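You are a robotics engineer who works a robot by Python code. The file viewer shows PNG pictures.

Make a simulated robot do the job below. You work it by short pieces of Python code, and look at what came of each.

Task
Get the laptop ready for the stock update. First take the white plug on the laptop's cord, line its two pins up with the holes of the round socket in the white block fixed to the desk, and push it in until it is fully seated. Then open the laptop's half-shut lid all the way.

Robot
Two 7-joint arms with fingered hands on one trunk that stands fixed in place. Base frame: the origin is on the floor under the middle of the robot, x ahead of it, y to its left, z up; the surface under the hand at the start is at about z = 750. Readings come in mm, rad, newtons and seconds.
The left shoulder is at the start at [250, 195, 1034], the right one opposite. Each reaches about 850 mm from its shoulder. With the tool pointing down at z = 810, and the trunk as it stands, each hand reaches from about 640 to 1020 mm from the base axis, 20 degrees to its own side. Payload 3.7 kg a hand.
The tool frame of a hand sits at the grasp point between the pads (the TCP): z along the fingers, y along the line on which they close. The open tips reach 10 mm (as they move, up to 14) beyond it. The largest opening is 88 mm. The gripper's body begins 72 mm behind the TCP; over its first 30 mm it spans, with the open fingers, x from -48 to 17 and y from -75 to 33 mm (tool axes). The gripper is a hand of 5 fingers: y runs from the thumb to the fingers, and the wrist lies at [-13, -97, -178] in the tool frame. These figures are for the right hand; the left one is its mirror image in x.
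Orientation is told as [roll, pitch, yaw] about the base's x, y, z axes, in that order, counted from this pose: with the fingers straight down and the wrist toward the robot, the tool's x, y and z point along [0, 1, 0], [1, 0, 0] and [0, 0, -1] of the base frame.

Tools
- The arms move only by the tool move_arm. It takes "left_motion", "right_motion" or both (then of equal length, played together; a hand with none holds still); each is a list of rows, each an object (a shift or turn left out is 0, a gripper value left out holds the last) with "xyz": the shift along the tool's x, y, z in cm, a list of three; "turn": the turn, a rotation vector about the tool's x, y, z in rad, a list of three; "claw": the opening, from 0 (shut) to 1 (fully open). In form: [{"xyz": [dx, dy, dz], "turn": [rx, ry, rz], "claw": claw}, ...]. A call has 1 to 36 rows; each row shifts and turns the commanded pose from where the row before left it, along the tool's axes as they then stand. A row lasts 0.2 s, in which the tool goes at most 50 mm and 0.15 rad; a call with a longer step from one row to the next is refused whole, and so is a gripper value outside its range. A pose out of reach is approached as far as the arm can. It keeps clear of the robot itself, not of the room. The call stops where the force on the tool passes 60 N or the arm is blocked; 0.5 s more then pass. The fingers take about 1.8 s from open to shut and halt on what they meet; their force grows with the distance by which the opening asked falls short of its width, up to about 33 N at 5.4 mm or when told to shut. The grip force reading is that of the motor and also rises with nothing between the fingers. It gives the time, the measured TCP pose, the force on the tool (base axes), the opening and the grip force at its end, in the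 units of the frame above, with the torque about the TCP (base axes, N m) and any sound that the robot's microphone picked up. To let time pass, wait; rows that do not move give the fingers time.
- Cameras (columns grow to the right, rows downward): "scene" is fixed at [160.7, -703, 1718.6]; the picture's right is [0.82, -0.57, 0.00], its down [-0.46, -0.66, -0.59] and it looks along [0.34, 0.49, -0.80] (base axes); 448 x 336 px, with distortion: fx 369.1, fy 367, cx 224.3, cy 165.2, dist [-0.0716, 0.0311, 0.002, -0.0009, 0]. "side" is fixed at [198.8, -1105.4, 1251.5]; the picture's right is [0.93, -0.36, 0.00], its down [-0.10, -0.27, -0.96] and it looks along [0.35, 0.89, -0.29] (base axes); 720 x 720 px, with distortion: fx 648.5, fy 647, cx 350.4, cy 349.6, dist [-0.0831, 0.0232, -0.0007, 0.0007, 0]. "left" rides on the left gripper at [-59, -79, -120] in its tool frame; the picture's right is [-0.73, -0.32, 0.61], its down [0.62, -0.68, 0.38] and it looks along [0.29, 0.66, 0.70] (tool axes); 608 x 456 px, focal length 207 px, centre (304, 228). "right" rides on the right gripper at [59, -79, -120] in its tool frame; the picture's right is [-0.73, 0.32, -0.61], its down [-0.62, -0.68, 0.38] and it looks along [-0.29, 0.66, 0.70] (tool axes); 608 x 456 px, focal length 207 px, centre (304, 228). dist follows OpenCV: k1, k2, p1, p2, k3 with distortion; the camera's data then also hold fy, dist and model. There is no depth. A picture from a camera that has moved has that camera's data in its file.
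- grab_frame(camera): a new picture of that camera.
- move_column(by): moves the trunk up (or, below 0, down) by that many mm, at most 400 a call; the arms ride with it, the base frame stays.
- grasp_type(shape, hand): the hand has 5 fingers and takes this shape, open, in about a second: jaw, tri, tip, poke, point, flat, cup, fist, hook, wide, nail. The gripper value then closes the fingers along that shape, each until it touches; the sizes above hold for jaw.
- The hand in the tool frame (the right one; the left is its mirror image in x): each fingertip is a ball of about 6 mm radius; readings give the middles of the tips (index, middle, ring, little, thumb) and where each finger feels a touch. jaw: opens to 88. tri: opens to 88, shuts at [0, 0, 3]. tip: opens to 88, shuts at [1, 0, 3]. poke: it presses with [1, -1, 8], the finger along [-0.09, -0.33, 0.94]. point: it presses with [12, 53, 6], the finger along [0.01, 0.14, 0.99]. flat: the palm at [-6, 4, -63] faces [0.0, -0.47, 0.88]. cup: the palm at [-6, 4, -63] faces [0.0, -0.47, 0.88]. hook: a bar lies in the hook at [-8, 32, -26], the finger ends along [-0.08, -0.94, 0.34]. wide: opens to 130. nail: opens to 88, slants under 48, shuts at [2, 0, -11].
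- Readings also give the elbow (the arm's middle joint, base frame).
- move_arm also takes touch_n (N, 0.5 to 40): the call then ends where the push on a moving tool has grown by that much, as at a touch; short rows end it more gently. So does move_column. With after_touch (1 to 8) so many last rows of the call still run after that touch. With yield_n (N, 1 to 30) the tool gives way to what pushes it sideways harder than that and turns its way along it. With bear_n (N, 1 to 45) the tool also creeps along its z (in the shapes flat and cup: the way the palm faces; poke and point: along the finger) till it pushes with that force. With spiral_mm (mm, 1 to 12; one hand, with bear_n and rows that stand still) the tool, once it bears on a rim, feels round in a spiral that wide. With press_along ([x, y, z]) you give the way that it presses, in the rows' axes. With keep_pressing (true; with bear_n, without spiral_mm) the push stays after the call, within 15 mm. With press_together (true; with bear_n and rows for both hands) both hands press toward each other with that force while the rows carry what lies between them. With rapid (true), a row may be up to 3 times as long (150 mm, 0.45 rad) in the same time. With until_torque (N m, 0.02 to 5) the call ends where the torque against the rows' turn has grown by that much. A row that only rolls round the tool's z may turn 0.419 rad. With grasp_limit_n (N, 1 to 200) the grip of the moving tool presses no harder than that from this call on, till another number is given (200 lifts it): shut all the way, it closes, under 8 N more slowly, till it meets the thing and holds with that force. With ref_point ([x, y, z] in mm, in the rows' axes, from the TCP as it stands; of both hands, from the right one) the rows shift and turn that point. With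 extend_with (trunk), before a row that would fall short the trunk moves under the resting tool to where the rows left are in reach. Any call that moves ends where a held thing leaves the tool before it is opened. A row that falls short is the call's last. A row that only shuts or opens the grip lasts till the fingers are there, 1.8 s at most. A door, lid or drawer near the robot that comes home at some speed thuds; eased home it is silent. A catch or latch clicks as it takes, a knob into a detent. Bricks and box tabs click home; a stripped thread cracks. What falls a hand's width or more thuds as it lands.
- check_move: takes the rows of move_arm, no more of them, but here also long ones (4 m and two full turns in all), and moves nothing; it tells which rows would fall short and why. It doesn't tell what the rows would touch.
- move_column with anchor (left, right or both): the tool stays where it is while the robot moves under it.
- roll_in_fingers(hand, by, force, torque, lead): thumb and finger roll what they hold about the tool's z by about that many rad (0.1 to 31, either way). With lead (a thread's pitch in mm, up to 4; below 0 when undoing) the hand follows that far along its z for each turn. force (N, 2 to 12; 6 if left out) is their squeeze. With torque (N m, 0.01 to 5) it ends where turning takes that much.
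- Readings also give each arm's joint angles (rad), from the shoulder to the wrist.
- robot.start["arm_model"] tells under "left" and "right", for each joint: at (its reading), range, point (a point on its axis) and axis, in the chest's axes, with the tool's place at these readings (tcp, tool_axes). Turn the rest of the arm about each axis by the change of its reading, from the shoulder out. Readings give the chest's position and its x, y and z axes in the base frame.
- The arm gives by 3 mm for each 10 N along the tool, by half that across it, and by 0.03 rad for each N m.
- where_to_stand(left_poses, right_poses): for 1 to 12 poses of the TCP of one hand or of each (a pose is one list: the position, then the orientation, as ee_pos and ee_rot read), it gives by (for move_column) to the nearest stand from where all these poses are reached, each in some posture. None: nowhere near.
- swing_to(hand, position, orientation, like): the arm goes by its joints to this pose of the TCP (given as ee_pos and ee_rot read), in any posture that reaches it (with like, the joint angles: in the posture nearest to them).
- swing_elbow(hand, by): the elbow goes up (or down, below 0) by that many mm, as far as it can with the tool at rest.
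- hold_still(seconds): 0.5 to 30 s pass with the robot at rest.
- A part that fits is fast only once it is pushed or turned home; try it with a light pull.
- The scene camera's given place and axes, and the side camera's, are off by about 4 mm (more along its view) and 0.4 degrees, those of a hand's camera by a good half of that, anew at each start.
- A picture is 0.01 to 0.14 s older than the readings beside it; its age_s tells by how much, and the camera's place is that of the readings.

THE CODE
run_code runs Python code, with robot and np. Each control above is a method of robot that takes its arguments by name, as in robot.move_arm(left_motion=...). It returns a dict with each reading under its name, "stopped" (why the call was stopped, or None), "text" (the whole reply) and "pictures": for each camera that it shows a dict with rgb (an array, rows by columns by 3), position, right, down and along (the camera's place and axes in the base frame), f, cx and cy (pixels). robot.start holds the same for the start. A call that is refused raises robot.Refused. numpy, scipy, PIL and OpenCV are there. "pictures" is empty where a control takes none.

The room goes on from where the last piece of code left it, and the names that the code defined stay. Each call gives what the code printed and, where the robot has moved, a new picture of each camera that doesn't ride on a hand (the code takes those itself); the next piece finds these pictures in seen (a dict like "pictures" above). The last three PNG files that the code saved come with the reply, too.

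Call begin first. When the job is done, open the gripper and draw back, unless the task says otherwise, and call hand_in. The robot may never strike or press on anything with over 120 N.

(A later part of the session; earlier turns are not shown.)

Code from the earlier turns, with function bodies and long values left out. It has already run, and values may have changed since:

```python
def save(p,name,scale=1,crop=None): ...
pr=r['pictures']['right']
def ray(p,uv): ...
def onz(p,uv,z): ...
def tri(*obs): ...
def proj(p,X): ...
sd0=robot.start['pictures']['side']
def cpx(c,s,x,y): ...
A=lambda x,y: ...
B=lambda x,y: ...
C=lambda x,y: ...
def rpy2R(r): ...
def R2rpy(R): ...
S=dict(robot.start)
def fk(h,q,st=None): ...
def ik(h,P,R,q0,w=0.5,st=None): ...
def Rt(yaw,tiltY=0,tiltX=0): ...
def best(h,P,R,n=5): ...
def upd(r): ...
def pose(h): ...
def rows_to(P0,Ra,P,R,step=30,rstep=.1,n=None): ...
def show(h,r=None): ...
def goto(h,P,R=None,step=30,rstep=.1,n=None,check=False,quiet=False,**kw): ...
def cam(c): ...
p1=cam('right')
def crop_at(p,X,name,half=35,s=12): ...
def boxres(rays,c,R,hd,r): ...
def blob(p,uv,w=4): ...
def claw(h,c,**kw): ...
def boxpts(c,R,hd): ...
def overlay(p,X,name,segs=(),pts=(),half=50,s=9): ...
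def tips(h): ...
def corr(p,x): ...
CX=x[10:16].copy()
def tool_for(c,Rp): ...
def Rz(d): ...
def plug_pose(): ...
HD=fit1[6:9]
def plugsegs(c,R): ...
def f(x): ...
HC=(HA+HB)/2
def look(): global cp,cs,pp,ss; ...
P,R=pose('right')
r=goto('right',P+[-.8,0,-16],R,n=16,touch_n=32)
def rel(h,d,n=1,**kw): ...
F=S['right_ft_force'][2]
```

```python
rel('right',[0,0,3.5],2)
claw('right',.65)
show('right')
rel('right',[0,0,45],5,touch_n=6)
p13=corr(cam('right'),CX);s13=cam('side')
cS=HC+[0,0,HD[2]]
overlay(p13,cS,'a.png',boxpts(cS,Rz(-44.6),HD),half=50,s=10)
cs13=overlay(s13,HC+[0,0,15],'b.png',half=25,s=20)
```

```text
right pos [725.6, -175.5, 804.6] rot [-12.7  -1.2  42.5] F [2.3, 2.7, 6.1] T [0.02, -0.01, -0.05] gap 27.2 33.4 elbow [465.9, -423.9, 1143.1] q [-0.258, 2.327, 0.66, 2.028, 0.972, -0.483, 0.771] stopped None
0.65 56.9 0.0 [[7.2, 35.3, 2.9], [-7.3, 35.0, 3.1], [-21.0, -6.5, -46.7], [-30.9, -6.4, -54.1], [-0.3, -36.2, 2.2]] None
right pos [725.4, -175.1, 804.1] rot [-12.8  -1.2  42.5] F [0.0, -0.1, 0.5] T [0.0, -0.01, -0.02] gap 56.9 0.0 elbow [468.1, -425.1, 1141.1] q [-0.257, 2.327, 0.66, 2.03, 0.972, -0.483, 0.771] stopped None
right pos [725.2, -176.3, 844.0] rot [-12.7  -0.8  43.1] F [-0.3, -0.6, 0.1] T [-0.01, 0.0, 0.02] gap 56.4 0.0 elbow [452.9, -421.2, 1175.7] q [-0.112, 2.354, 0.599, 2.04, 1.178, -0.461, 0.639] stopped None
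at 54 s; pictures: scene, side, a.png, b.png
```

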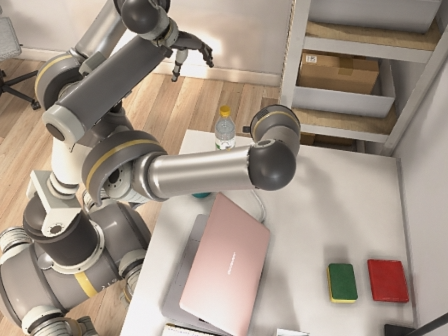

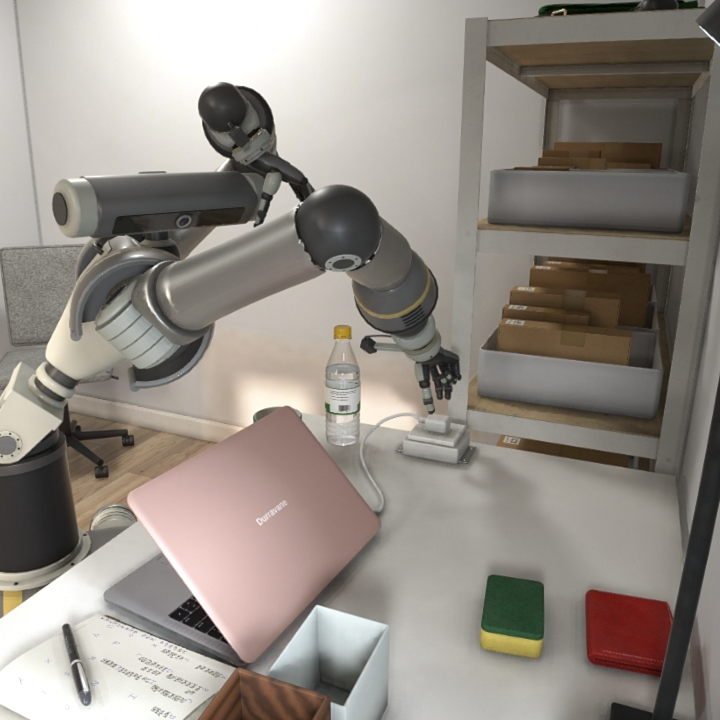

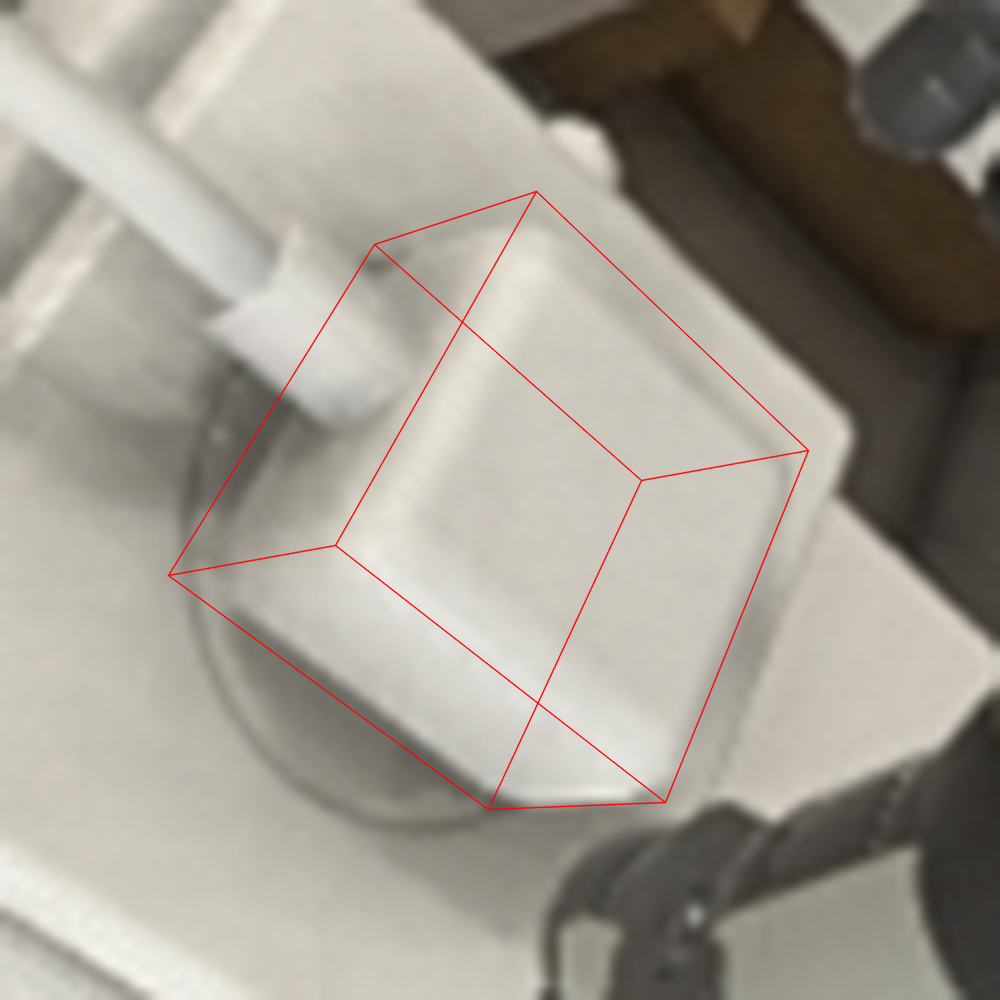

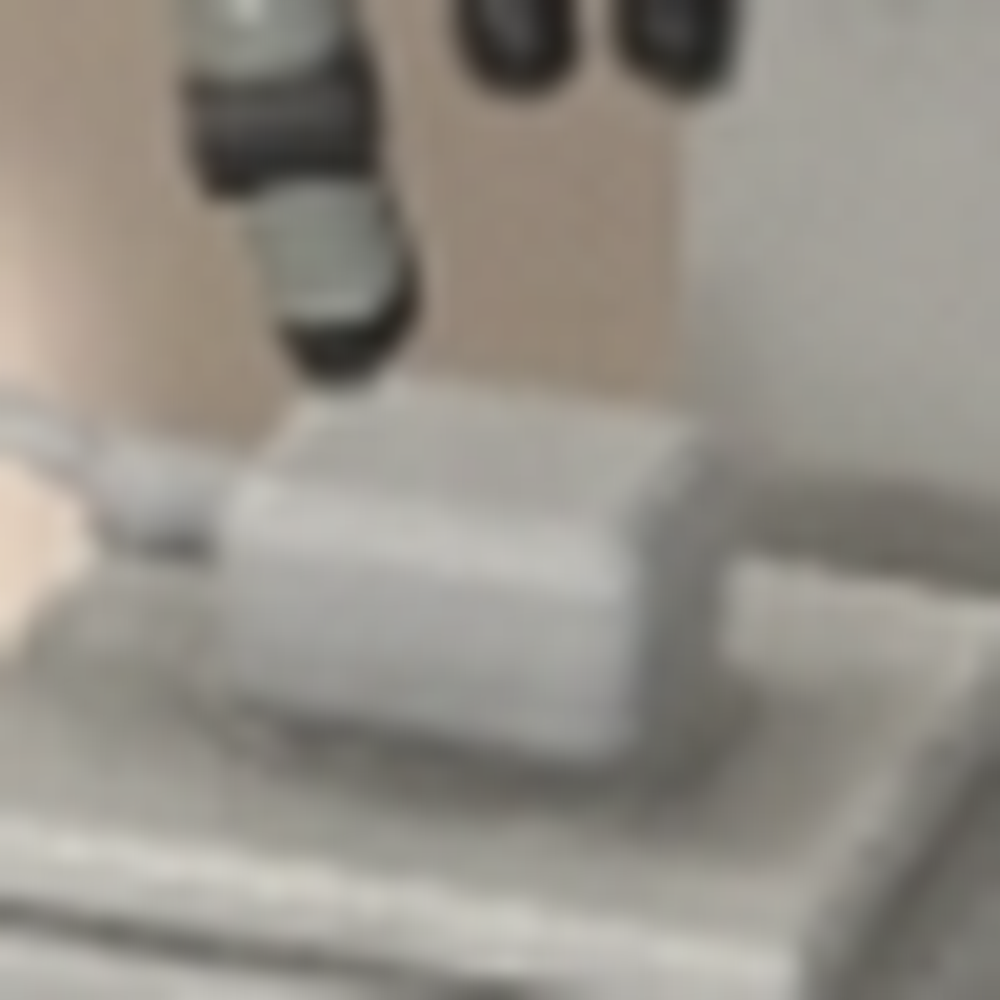

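```python
goto('right',[720,-260,940],Rt(30,-8),step=25)
goto('right',[620,-400,1040],Rt(-10),step=25)
goto('right',[540,-440,1060],Rt(-45),check=True)
goto('right',[540,-440,1060],Rt(-45),step=25)
q1=corr(cam('right'),CX);save(q1,'a.png',2)
```

```text
right pos [718.0, -263.0, 937.0] rot [-7.6  0.2 29.7] F [0.6, 0.0, 0.0] T [0.0, -0.02, 0.01] gap 56.4 0.0 elbow [376.6, -458.0, 1191.2] q [0.208, 2.178, 0.513, 1.976, 1.705, -0.667, 0.271] stopped None
right pos [621.5, -397.8, 1042.7] rot [  0.   -0.3 -10.1] F [0.9, 0.3, -0.2] T [-0.02, 0.01, 0.0] gap 56.4 0.0 elbow [255.9, -516.1, 1126.6] q [1.019, 1.82, 0.173, 2.051, 1.588, -1.332, 0.696] stopped None
every row is in reach
right fingertips at the last pose, as now bent (base frame): [[569.0, -460.0, 1057.0], [560.0, -470.0, 1057.0], [521.0, -451.0, 1107.0], [513.0, -458.0, 1112.0], [515.0, -416.0, 1058.0]]
right pos [539.6, -441.2, 1060.5] rot [ -0.3   0.1 -45. ] F [0.5, -0.5, 0.8] T [0.02, 0.02, -0.04] gap 56.4 0.1 elbow [204.7, -513.1, 1129.6] q [1.47, 1.894, -0.157, 2.187, 1.497, -1.689, 1.208] stopped None
at 60 s; pictures: scene, side, a.png
```

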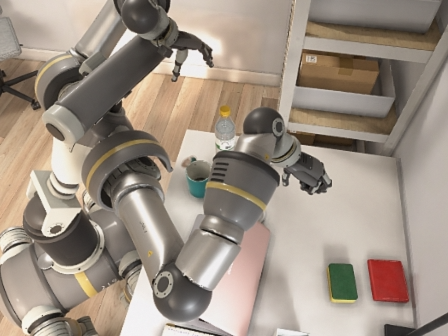

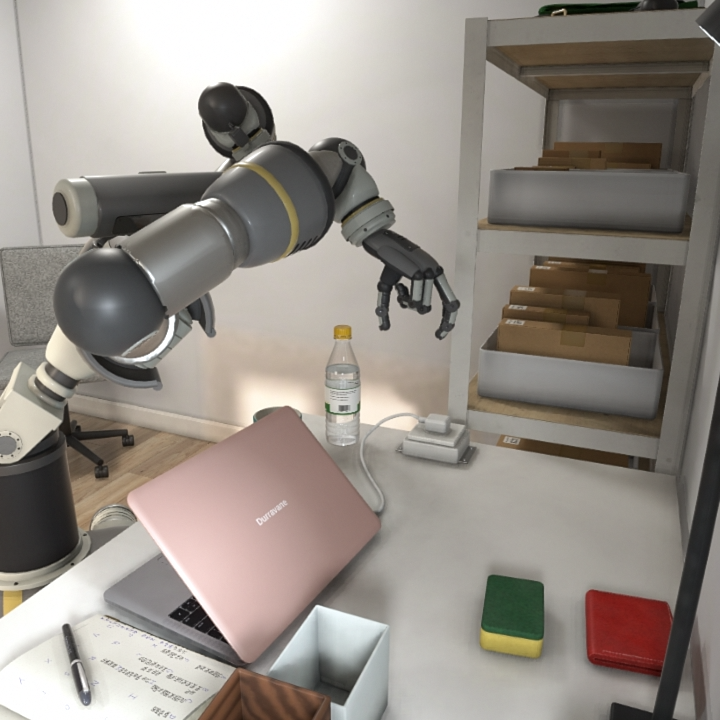

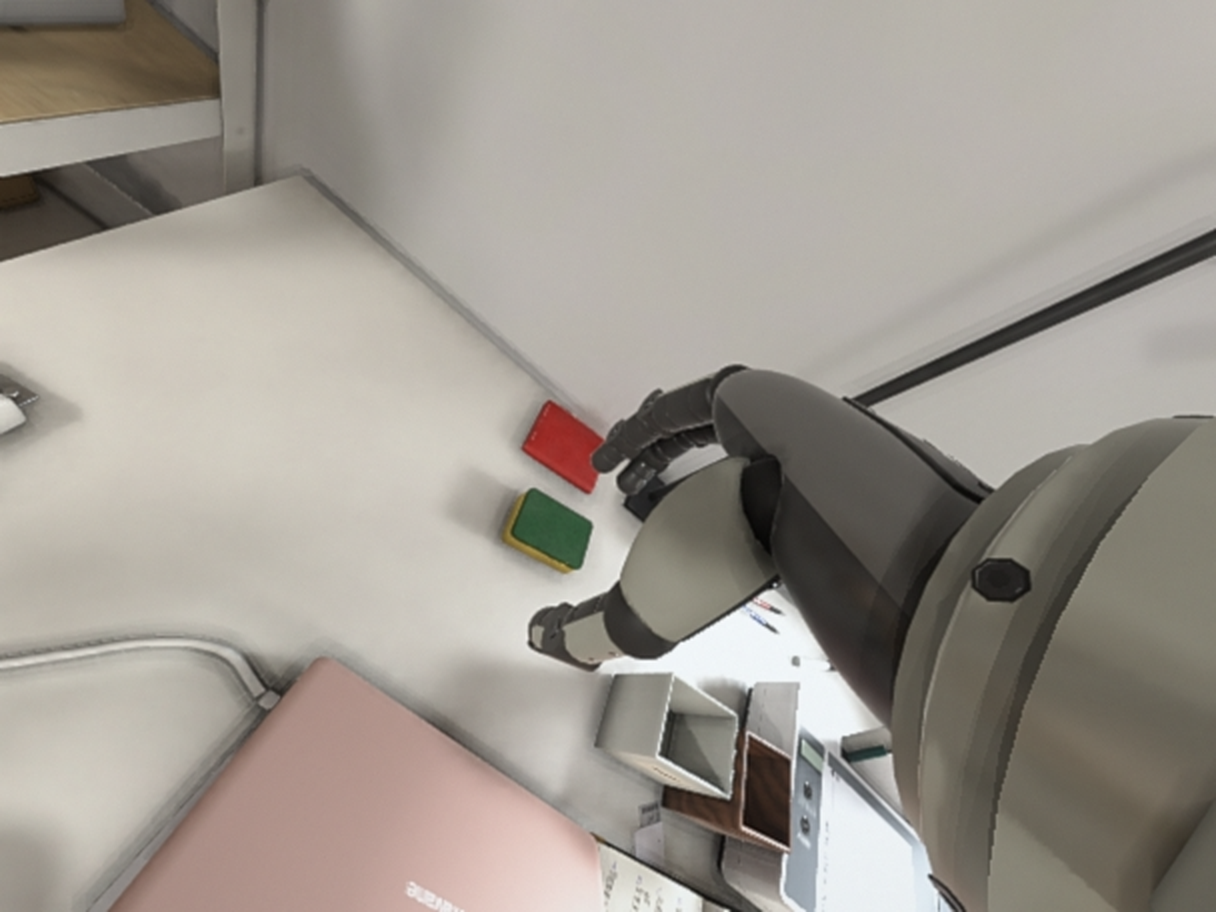

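```python
r=upd(robot.move_column(by=200,anchor='right'));print(r['text'])
```

```text
t: 63.3
left_ee_pos: [492.5, -79.9, 1348.1]
left_ee_rot: [-0.006, 0.002, -0.005]
left_ft_force: [0.3, 0.1, 0.1]
left_wrist_torque: [0.03, 0.0, -0.02]
left_finger_gap: 87.7
left_finger_force: 0.1
left_shape: jaw
left_fingertips: [[-4.9, 48.4, 1.5], [9.6, 49.8, 2.6], [23.1, 50.3, 0.6], [36.1, 48.5, -16.0], [-0.3, -49.4, 1.3]]
left_joint angles: [2.126, 0.133, -1.168, 1.595, 1.344, -1.934, 1.375]
left_elbow: [390.8, 210.7, 1388.7]
right_ee_pos: [539.5, -441.7, 1057.9]
right_ee_rot: [-0.007, 0.003, -0.783]
right_ft_force: [-0.2, 0.3, 0.2]
right_wrist_torque: [-0.01, 0.01, 0.0]
right_finger_gap: 56.4
right_finger_force: 0.1
right_shape: tri
right_fingertips: [[7.0, 34.0, 3.8], [-7.3, 35.0, 3.1], [-21.0, -6.5, -46.7], [-30.1, -6.9, -51.7], [-0.1, -34.3, 2.0]]
right_joint angles: [0.834, 1.241, -0.552, 1.923, 0.768, -1.62, 1.213]
right_elbow: [191.4, -505.5, 1165.5]
trunk travel left (down, up): [-265.0, 151.0]
chest position: [70.6, 0.2, 1247.7]
chest axes: [[0.9907, 0.0, -0.1359], [0.0, 1.0, 0.0], [0.1359, 0.0, 0.9907]]
at 63 s; pictures: scene, side
```

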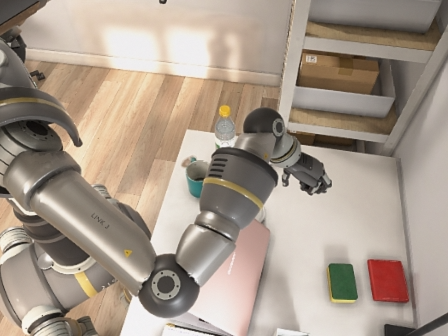

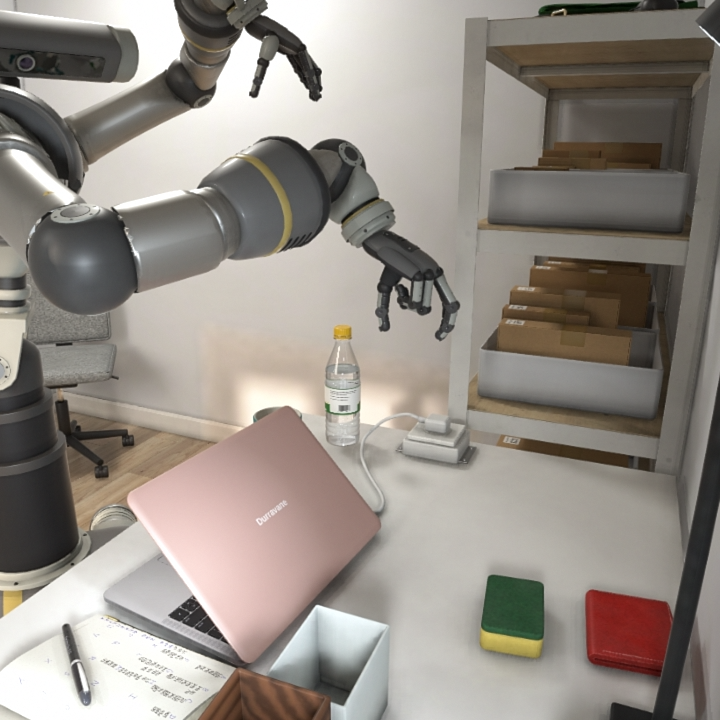

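```python
BY=-51.
def lidframe(th,by=None):
    by=BY if by is None else by
    b=np.array([np.cos(np.radians(by)),np.sin(np.radians(by)),0]);z=np.array([0,0,1.]);t=np.radians(th)
    return -np.cos(t)*b+np.sin(t)*z, np.sin(t)*b+np.cos(t)*z
HM=np.array([412.,-484,765])
THUMB=np.array([0,-49.6,1.1])
def push_pose(th,pitch,rad=190,off=-12,yaw=None):
    d,n=lidframe(th);R=Rt(BY if yaw is None else yaw,0,-pitch)
    return HM+rad*d+off*n-R@THUMB,R
q=np.array(S['right_joint angles'])
for th,pt,rad in [(46,45,290),(46,45,190),(70,30,190),(90,15,190),(110,5,190),(135,0,190),(160,0,190)]:
    P,R=push_pose(th,pt,rad);q,e=ik('right',P,R,q,w=.5);pts=fk('right',q)[0]
    print(th,P.round(),R[:,2].round(2),round(e,1),q.round(2),pts[[3,5]].round().tolist())
P,R=push_pose(46,45,290);goto('right',P,R,check=True)
```

```text
46 [ 301. -347. 1001.] [ 0.44 -0.55 -0.71] 46.0 [-0.63  0.28 -0.14  2.48 -1.44 -1.24  1.46] [[-111.0, -283.0, 994.0], [184.0, -193.0, 997.0]]
46 [ 345. -401.  929.] [ 0.44 -0.55 -0.71] 0.0 [-0.58  0.41  0.05  2.39 -1.05 -1.17  1.44] [[-87.0, -329.0, 996.0], [213.0, -258.0, 986.0]]
70 [ 391. -458.  965.] [ 0.31 -0.39 -0.87] 0.0 [-0.43  0.67  0.3   2.41 -0.33 -1.36  1.19] [[-21.0, -409.0, 1014.0], [272.0, -331.0, 1071.0]]
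90 [ 434. -512.  969.] [ 0.16 -0.2  -0.97] 0.0 [-0.22  0.84  0.41  2.17  0.17 -1.43  1.03] [[41.0, -451.0, 1036.0], [337.0, -411.0, 1116.0]]
110 [ 477. -564.  953.] [ 0.05 -0.07 -1.  ] 0.0 [ 0.02  0.93  0.32  1.82  0.4  -1.39  0.88] [[97.0, -467.0, 1051.0], [397.0, -485.0, 1122.0]]
135 [ 522. -620.  909.] [ 0.  0. -1.] 0.0 [ 0.34  0.9   0.14  1.38  0.45 -1.24  0.68] [[160.0, -458.0, 1051.0], [452.0, -553.0, 1087.0]]
160 [ 553. -658.  842.] [ 0.  0. -1.] 0.0 [ 0.59  0.81  0.02  0.91  0.39 -0.97  0.52] [[217.0, -436.0, 1051.0], [482.0, -591.0, 1020.0]]
right hand would fall short: row 5, 6, 7, 8, 9 (row 5: joint 4 at its end (1 is at the shoulder); short by 21.0 mm and 0.052 rad; the last pose is in reach with the trunk moved by 50.0 mm; with extend_with the robot looks for a place from which the rows are in reach)
right fingertips at the last pose, as now bent (base frame): [[323.0, -362.0, 1024.0], [313.0, -372.0, 1024.0], [261.0, -331.0, 1031.0], [251.0, -334.0, 1033.0], [287.0, -328.0, 976.0]]
at 63 s; pictures: scene, side
```

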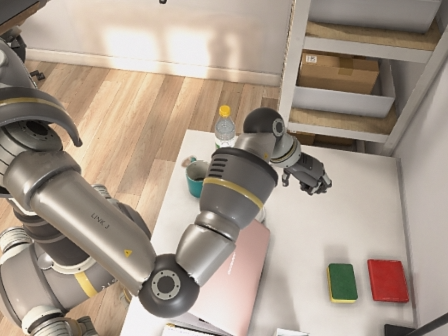

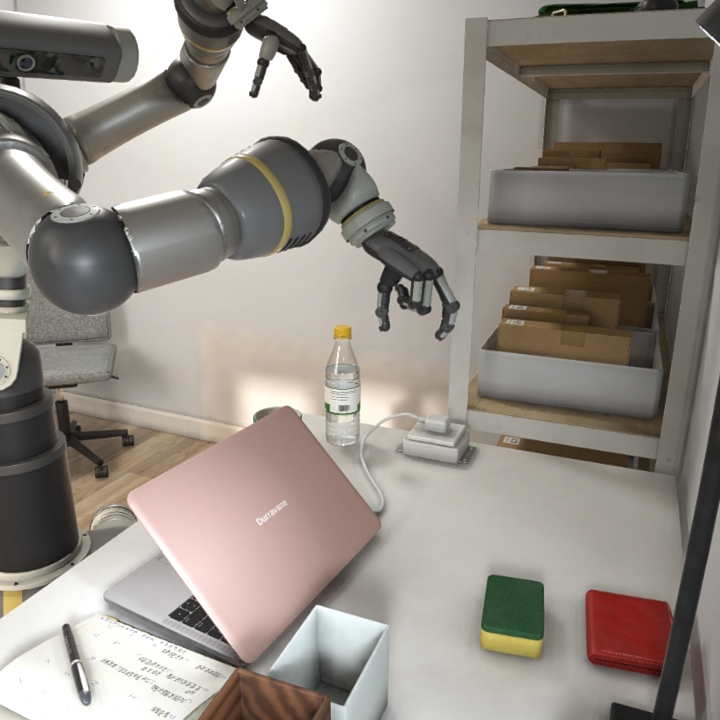

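```python
upd(robot.move_column(by=70,anchor='right'));show('right');print(S['chest position'],S['chest axes'],S['left_ee_pos'])
upd(robot.grasp_type(shape='jaw',hand='right'));claw('right',1.0)
goto('right',[400,-440,1050],Rt(BY,0,-20),check=True)
goto('right',[400,-440,1050],Rt(BY,0,-20),step=25)
q2=corr(cam('right'),CX);save(q2,'a.png',2)
P,R=push_pose(46,45,280);goto('right',P,R,check=True)
```

```text
right pos [540.0, -440.4, 1059.5] rot [ -0.4   0.1 -45. ] F [-0.3, -1.3, 0.5] T [-0.01, 0.0, 0.01] gap 56.4 0.0 elbow [178.7, -489.0, 1210.3] q [0.702, 1.127, -0.668, 1.761, 0.639, -1.475, 1.225] stopped None
[35.8, 1.1, 1318.7] [[0.9998, 0.0, -0.0201], [0.0, 1.0, -0.0001], [0.0201, 0.0001, 0.9998]] [492.1, -79.8, 1418.1]
1.0 81.6 0.1 [[4.6, 49.3, 1.5], [-9.4, 50.6, 3.0], [-23.3, 50.4, 0.5], [-35.2, 47.7, -16.3], [0.1, -50.0, 0.9]] None
every row is in reach
right fingertips at the last pose, as now bent (base frame): [[432.0, -475.0, 1065.0], [422.0, -484.0, 1064.0], [411.0, -492.0, 1067.0], [396.0, -495.0, 1081.0], [370.0, -405.0, 1031.0]]
right pos [399.7, -440.6, 1050.5] rot [  0.1 -20.1 -51. ] F [-0.5, -0.3, 0.5] T [0.02, -0.03, -0.01] gap 81.6 0.1 elbow [83.6, -526.2, 1298.6] q [0.255, 1.552, -0.749, 2.344, 0.202, -1.517, 1.953] stopped None
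every row is in reach
right fingertips at the last pose, as now bent (base frame): [[332.0, -378.0, 1026.0], [322.0, -388.0, 1026.0], [310.0, -396.0, 1028.0], [292.0, -394.0, 1038.0], [283.0, -327.0, 957.0]]
at 69 s; pictures: scene, side, a.png
```

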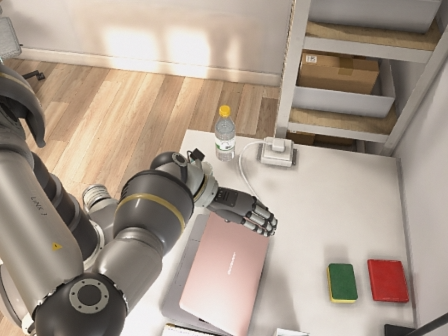

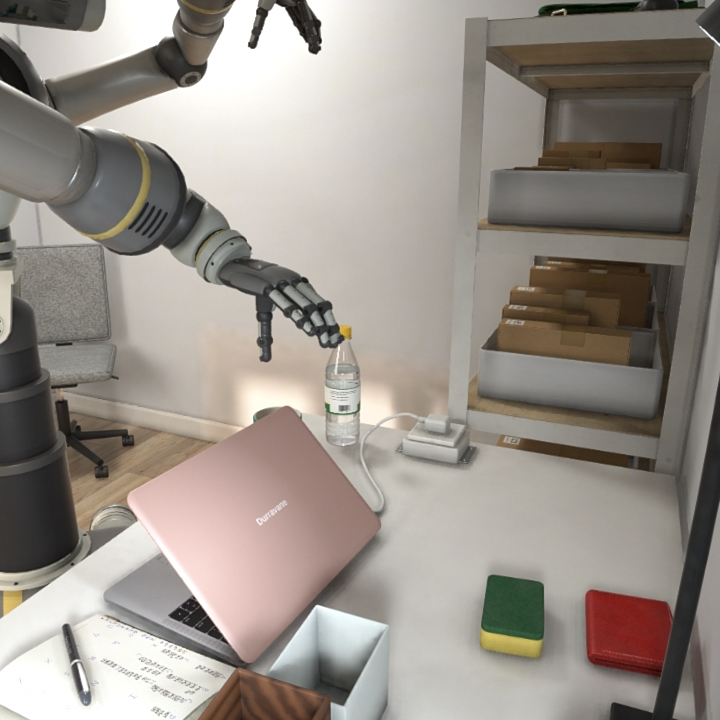

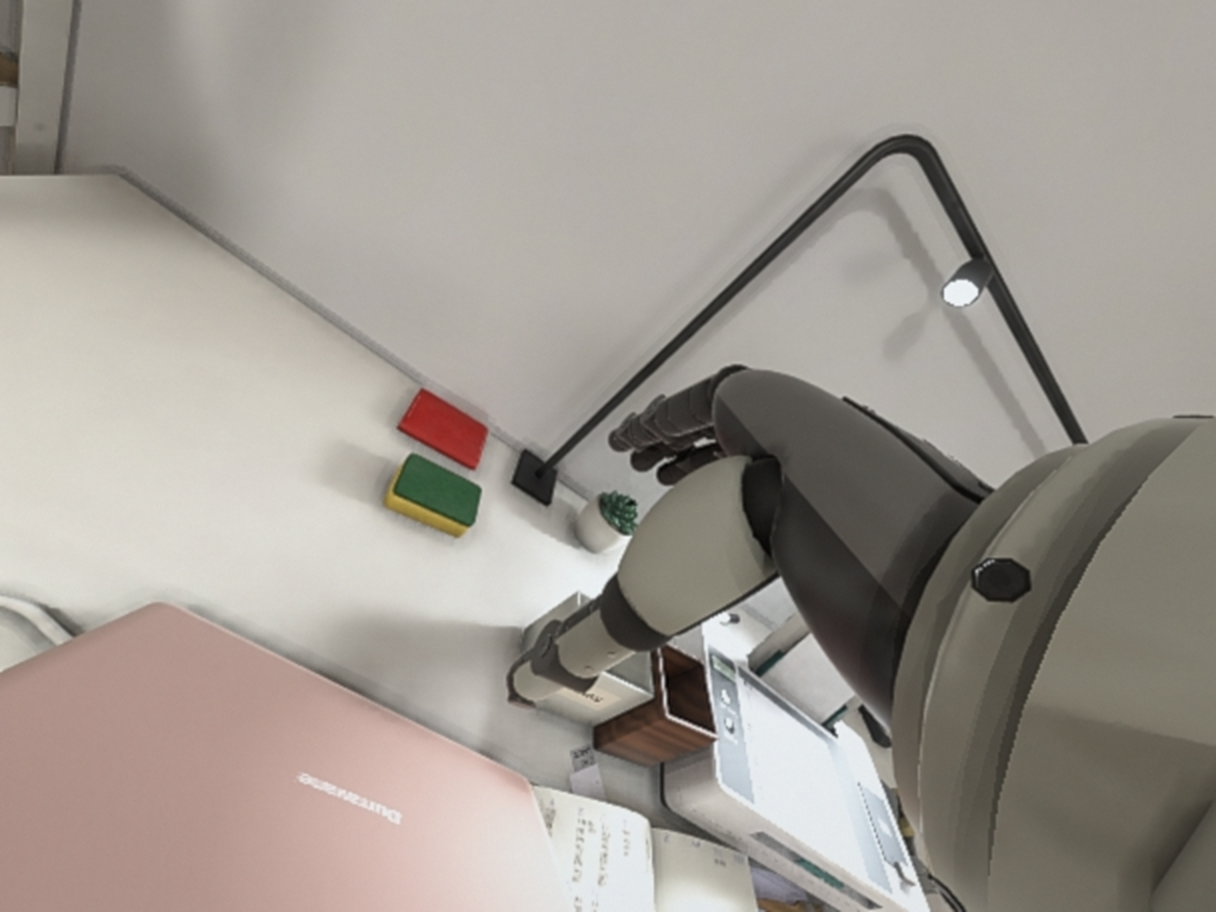

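```python
goto('right',[320,-370,1030],Rt(BY,0,-20),step=25)
q3=corr(cam('right'),CX);save(q3,'a.png',2)
P,R=push_pose(46,45,280);goto('right',P,R,step=20)
q4=corr(cam('right'),CX);save(q4,'b.png',2)
save(sd0,'c.png',3,(60,380,420,720))
```

```text
right pos [349.6, -399.0, 1036.6] rot [  0.2 -20.2 -50.9] F [-0.2, -0.4, 1.0] T [0.0, -0.03, 0.03] gap 81.6 0.0 elbow [83.7, -524.5, 1282.1] q [0.182, 1.518, -0.815, 2.51, 0.086, -1.691, 2.051] stopped None
right pos [347.5, -395.7, 1031.0] rot [  0.1 -22.6 -50.8] F [-0.1, -0.1, -0.3] T [0.01, 0.0, -0.03] gap 81.6 0.1 elbow [83.2, -524.3, 1266.8] q [0.162, 1.475, -0.84, 2.512, -0.007, -1.745, 2.044] stopped None
at 74 s; pictures: scene, side, a.png, b.png, c.png
```

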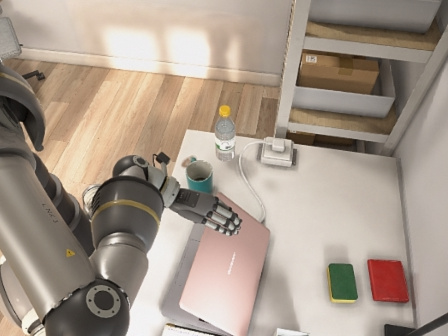

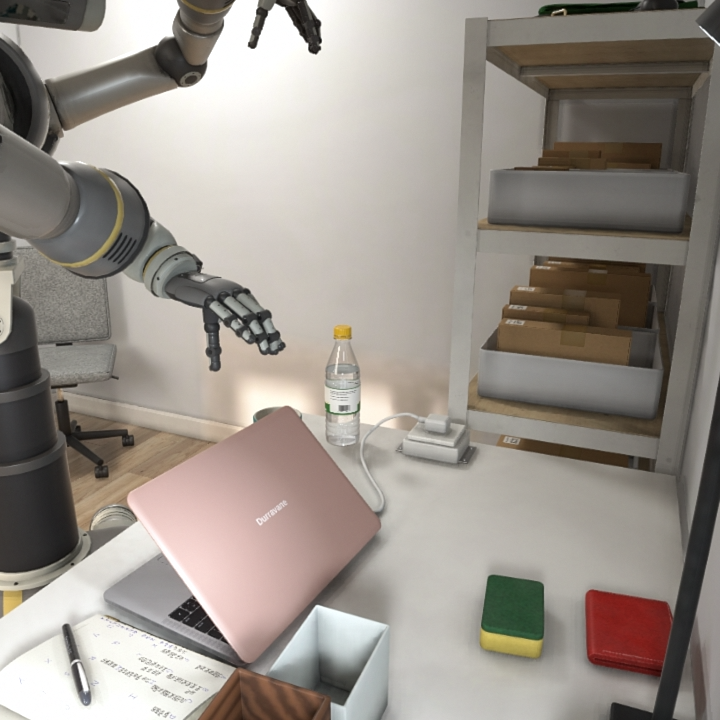

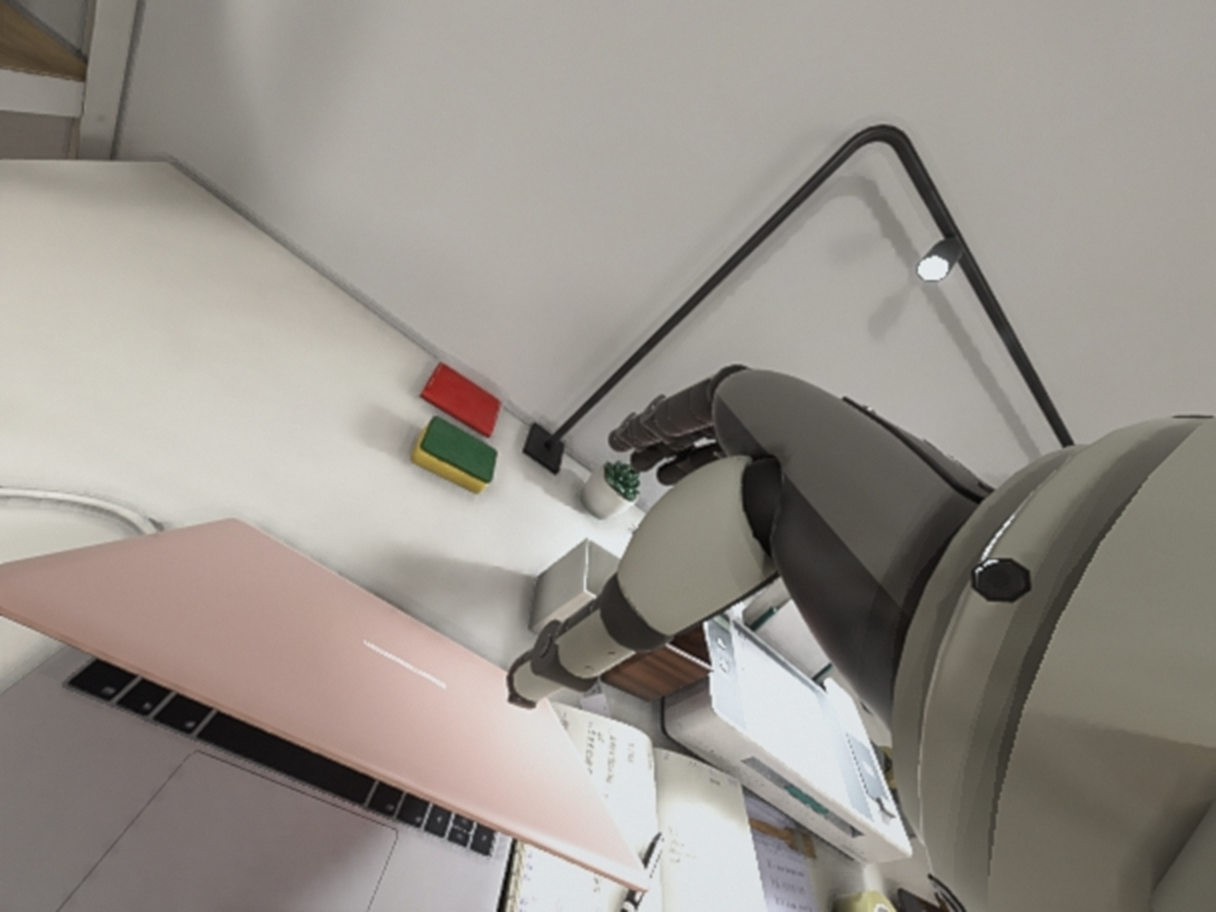

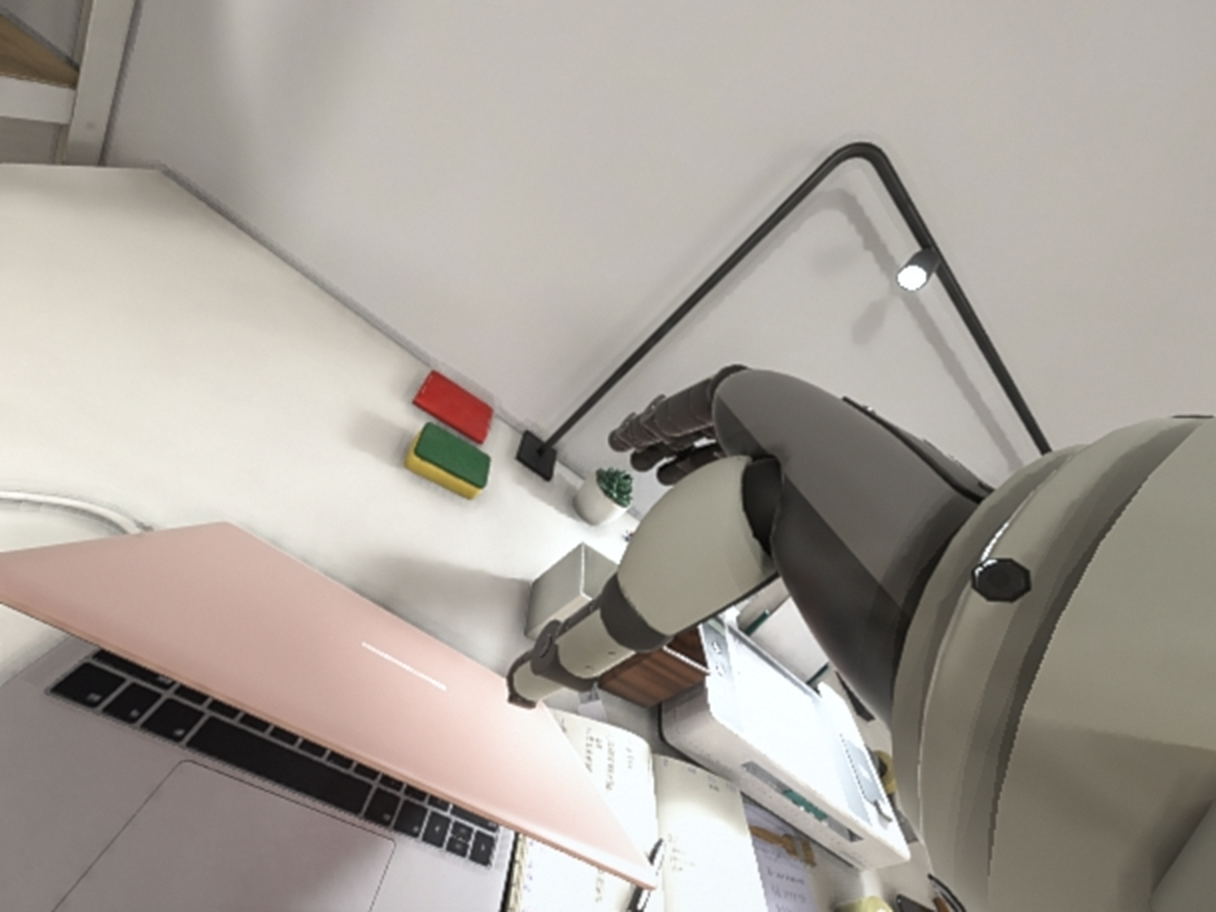

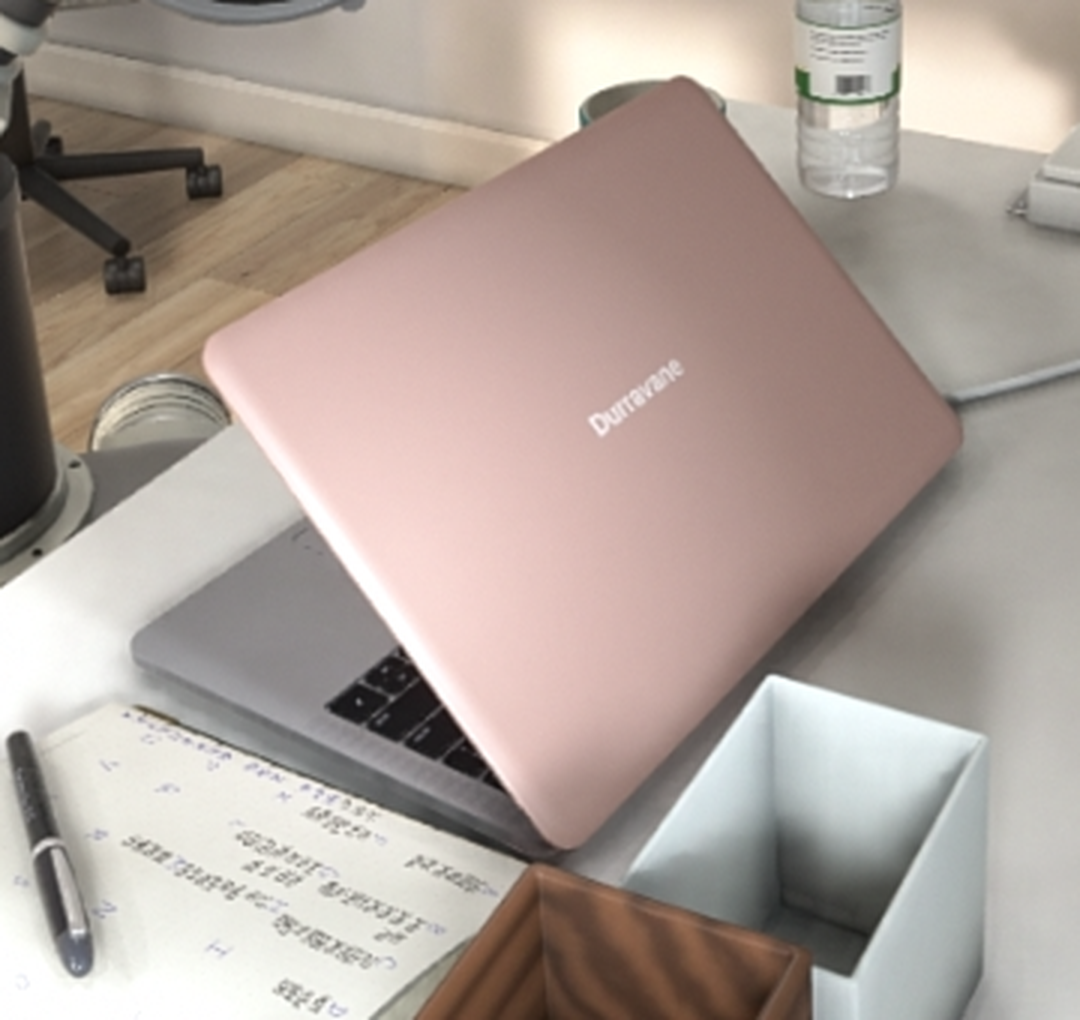

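```python
print(robot.check_move(right_motion=[{}])['text']);print([t.round() for t in tips('right')])
print(r['text'][-300:])
prc=corr(pr,CX);p1c=corr(p1,CX)
D=lambda x,y:(sd0,cpx((60,380),3,x,y))
h2_=lambda p,x,y:(p,cpx((0,0),2,x,y))
print('lid bot L',tri(h2_(prc,399,518),h2_(p1c,232,741),h2_(q1,325,654),h2_(q2,160,601),h2_(q3,232,517),h2_(q4,222,520)))
print('lid bot R',tri(h2_(q1,597,835),h2_(q2,527,777)),tri(h2_(q1,597,835),h2_(q2,527,777),D(563,860)))
print('lid top R',tri(h2_(q3,653,893),h2_(q4,661,892),D(195,343)))
print('lid top L',tri(h2_(prc,196,466),D(686,66)))
print('logo',tri(h2_(prc,325,690),h2_(q2,349,798),h2_(q3,404,664),h2_(q4,404,666)),tri(h2_(prc,325,690),h2_(q2,349,798),h2_(q3,404,664),D(637,397)))
print('base front L',onz(*h2_(prc,95,533),765),'front R',onz(*D(120,640),765))
print('trackpad back corners',tri(h2_(q3,194,751),h2_(q4,183,759)),onz(*h2_(q4,183,759),765),onz(*h2_(q4,398,840),765))
for n,a,b in [('box1',h2_(q1,671,673),D(773,676)),('box2',h2_(q1,738,713),D(985,737)),('box3',h2_(q1,729,795),D(857,978))]:
    print(n,tri(a,b),onz(*a,850),onz(*b,850))
print(tri(h2_(prc,518,793),h2_(q1,671,673)),tri(h2_(prc,579,748),h2_(q1,671,673),h2_(q3,588,539)))
print('box bottoms',onz(*h2_(q1,597,746),750),onz(*h2_(q1,613,675),750),onz(*h2_(prc,475,776),750),onz(*h2_(prc,533,741),750))
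```

```text
every row is in reach
right fingertips at the last pose, as now bent (base frame): [[380.0, -427.0, 1048.0], [369.0, -437.0, 1047.0], [358.0, -444.0, 1050.0], [343.0, -446.0, 1064.0], [318.0, -359.0, 1011.0]]
[array([ 380., -429., 1049.]), array([ 370., -439., 1048.]), array([ 359., -447., 1050.]), array([ 344., -447., 1064.]), array([ 319., -360., 1011.])]
-6.9, -51.7], [-0.1, -34.3, 2.0]]
right_joint angles: [0.834, 1.241, -0.552, 1.923, 0.768, -1.62, 1.213]
right_elbow: [191.4, -505.5, 1165.5]
trunk travel left (down, up): [-265.0, 151.0]
chest position: [70.6, 0.2, 1247.7]
chest axes: [[0.9907, 0.0, -0.1359], [0.0, 1.0, 0.0], [0.1359, 0.0, 0.9907]]
lid bot L (array([ 529.1, -388.8,  764. ]), [2.2, 1.5, 2.6, 1.0, 2.0, 2.9])
lid bot R (array([ 295.3, -589.6,  758.1]), [0.1, 0.1]) (array([ 294.1, -586.7,  761.8]), [3.1, 1.9, 5.0])
lid top R (array([ 197.3, -466. ,  913.4]), [2.0, 1.3, 3.3])
lid top L (array([ 428.9, -272.8,  915.9]), [1.6, 1.6])
logo (array([ 365. , -429.2,  838.7]), [1.8, 0.6, 1.3, 1.0]) (array([ 363.4, -428.9,  838.5]), [1.2, 1.1, 2.7, 3.8])
base front L [ 388.32454443 -222.63890906  765.        ] front R [ 151.77022696 -415.43785781  765.        ]
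trackpad back corners (array([ 378.8, -343.9,  775.6]), [0.3, 0.3]) [ 380.93217375 -346.15146459  765.        ] [ 280.23865559 -432.18509224  765.        ]
box1 (array([ 383.8, -642.3,  854.7]), [35.6, 35.6]) [ 416.12607313 -657.52919984  850.        ] [ 352.06064109 -624.60404056  850.        ]
box2 (array([ 375.2, -703.2,  881.8]), [12.0, 12.0]) [ 346.8618655  -736.15590131  850.        ] [ 402.16104386 -673.92908135  850.        ]
box3 (array([ 314. , -712.4,  833.9]), [31.0, 31.0]) [ 295.48070927 -685.17937397  850.        ] [ 334.33547703 -744.92357975  850.        ]
(array([ 383.5, -666.8,  806.5]), [32.6, 32.6]) (array([ 412.2, -667.6,  840.2]), [0.7, 0.7, 1.4])
box bottoms [ 358.45904286 -618.63692754  750.        ] [ 413.17098569 -662.65850467  750.        ] [ 359.37029846 -616.03705834  750.        ] [ 410.11173172 -664.70777081  750.        ]
at 76 s; pictures: scene, side
```

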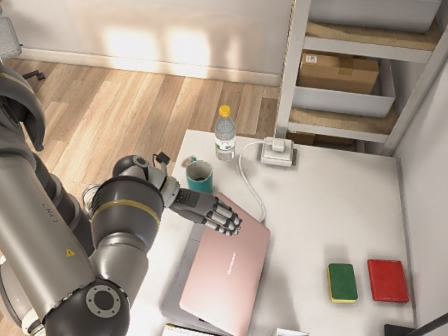

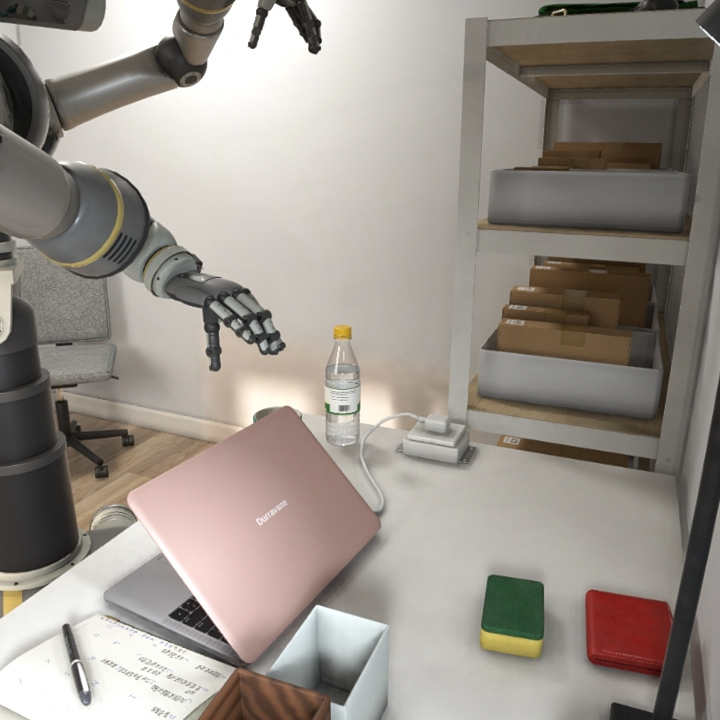

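```python
BY=-50.;bb=np.array([np.cos(np.radians(BY)),np.sin(np.radians(BY)),0]);aa=np.array([-bb[1],bb[0],0])
HM=np.array([410.,-486,763])
def lf(X): X=np.array(X)-HM;return np.array([X@aa,X@bb,X[2]]).round(1)
FL=tri(h2_(q1,659,752),h2_(prc,518,793),D(773,676));print(FL,lf(FL[0]))
FL=tri(h2_(q1,659,752),h2_(prc,518,793),h2_(q3,581,592));print(FL,lf(FL[0]))
BL=tri(h2_(q1,671,673),h2_(prc,579,748),D(985,737));print(BL,lf(BL[0]))
print('FR',lf(onz(*h2_(q1,729,795),FL[0][2])))
for X in [(529.1,-388.8,764),(295,-588,761),(197.3,-466,913.4),(428.9,-272.8,915.9),(365,-429.2,838.7),(388,-222.6,765),(152,-415,765)]: print(lf(X))
q=np.array(S['right_joint angles'])
for th,pt,rad,off in [(44.5,45,330,-12),(44.5,45,280,-12),(44.5,45,240,-12),(44.5,45,200,-12),(70,30,200,-10),(90,15,200,-10),(110,5,200,-10),(135,0,200,-10)]:
    P,R=push_pose(th,pt,rad,off);q,e=ik('right',P,R,q,w=.5);pts=fk('right',q)[0]
    print(th,P.round(),round(e,1),q.round(2),pts[[3,5]].round().tolist())
P,R=push_pose(44.5,45,260,-14);goto('right',P,R,check=True)
```

```text
(array([ 358.8, -618.8,  843.7]), [3.7, 1.3, 4.6]) [-124.6   68.8   80.7]
(array([ 360.1, -623.2,  835.9]), [3.2, 0.5, 2.7]) [-126.4   73.    72.9]
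(array([ 410.8, -665.3,  841.3]), [2.4, 1.9, 4.2]) [-114.6  137.9   78.3]
FR [-232.8   83.8   72.9]
[153.7   2.1   1. ]
[-153.7    4.2   -2. ]
[-150.1 -152.   150.4]
[ 151.5 -151.2  152.9]
[  2.  -72.4  75.7]
[ 152.5 -215.9    2. ]
[-152.  -220.2    2. ]
44.5 [ 275. -326. 1022.] 7.9 [-0.35  0.95 -0.78  2.48 -1.14 -1.98  1.68] [[-1.0, -452.0, 1113.0], [143.0, -182.0, 1068.0]]
44.5 [ 298. -353.  987.] 0.0 [-0.36  1.   -0.71  2.38 -0.99 -1.88  1.81] [[5.0, -463.0, 1127.0], [164.0, -212.0, 1044.0]]
44.5 [ 317. -375.  959.] 0.0 [-0.34  1.   -0.68  2.25 -0.93 -1.79  1.9 ] [[10.0, -465.0, 1128.0], [182.0, -234.0, 1016.0]]
44.5 [ 335. -397.  930.] 0.0 [-0.3   0.99 -0.67  2.12 -0.89 -1.7   1.97] [[16.0, -463.0, 1124.0], [200.0, -256.0, 988.0]]
70 [ 387. -459.  973.] 0.0 [-0.27  1.3  -0.43  2.19 -0.28 -1.49  1.97] [[53.0, -512.0, 1215.0], [266.0, -335.0, 1079.0]]
90 [ 434. -515.  977.] 0.0 [-0.15  1.4  -0.33  1.96  0.21 -1.17  1.76] [[73.0, -521.0, 1249.0], [335.0, -416.0, 1124.0]]
110 [ 480. -569.  960.] 0.0 [ 0.16  1.24 -0.38  1.59  0.51 -1.04  1.29] [[99.0, -505.0, 1205.0], [398.0, -491.0, 1128.0]]
135 [ 528. -627.  913.] 0.0 [ 0.51  0.99 -0.47  1.01  0.61 -0.9   0.84] [[171.0, -465.0, 1160.0], [456.0, -561.0, 1090.0]]
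every row is in reach
right fingertips at the last pose, as now bent (base frame): [[333.0, -385.0, 1004.0], [323.0, -396.0, 1004.0], [311.0, -403.0, 1007.0], [293.0, -401.0, 1016.0], [284.0, -334.0, 935.0]]
at 78 s; pictures: scene, side
```

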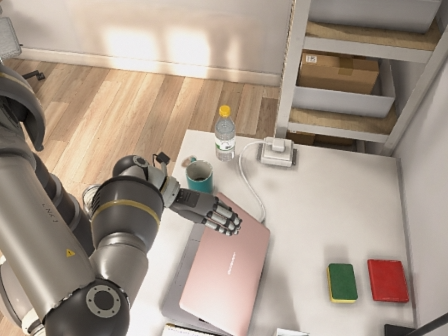

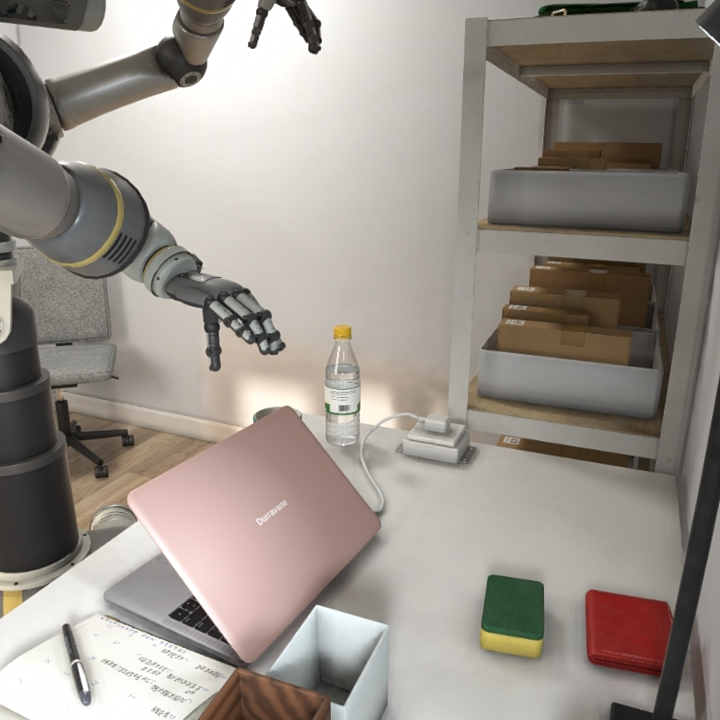

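```python
P,R=push_pose(44.5,45,260,-18);goto('right',P,R,step=15,rstep=.06)
q5=corr(cam('right'),CX);save(q5,'a.png',2)
def lidsegs(th,L=217,W=152):
    d,n=lidframe(th);c=[HM+W*aa,HM+W*aa+L*d,HM-W*aa+L*d,HM-W*aa]
    return [(c[i],c[(i+1)%4]) for i in range(4)]
s5=cam('side')
overlay(s5,HM+[-50,50,100],'b.png',lidsegs(44.5),tips('right'),half=170,s=3)
```

```text
right pos [303.3, -360.1, 969.9] rot [ -0.1 -44.9 -50.2] F [-0.2, -0.6, 0.1] T [0.01, 0.0, 0.0] gap 81.6 0.1 elbow [59.5, -480.9, 1146.5] q [-0.049, 1.107, -1.068, 2.307, -0.855, -2.009, 1.984] stopped None
at 83 s; pictures: scene, side, a.png, b.png
```

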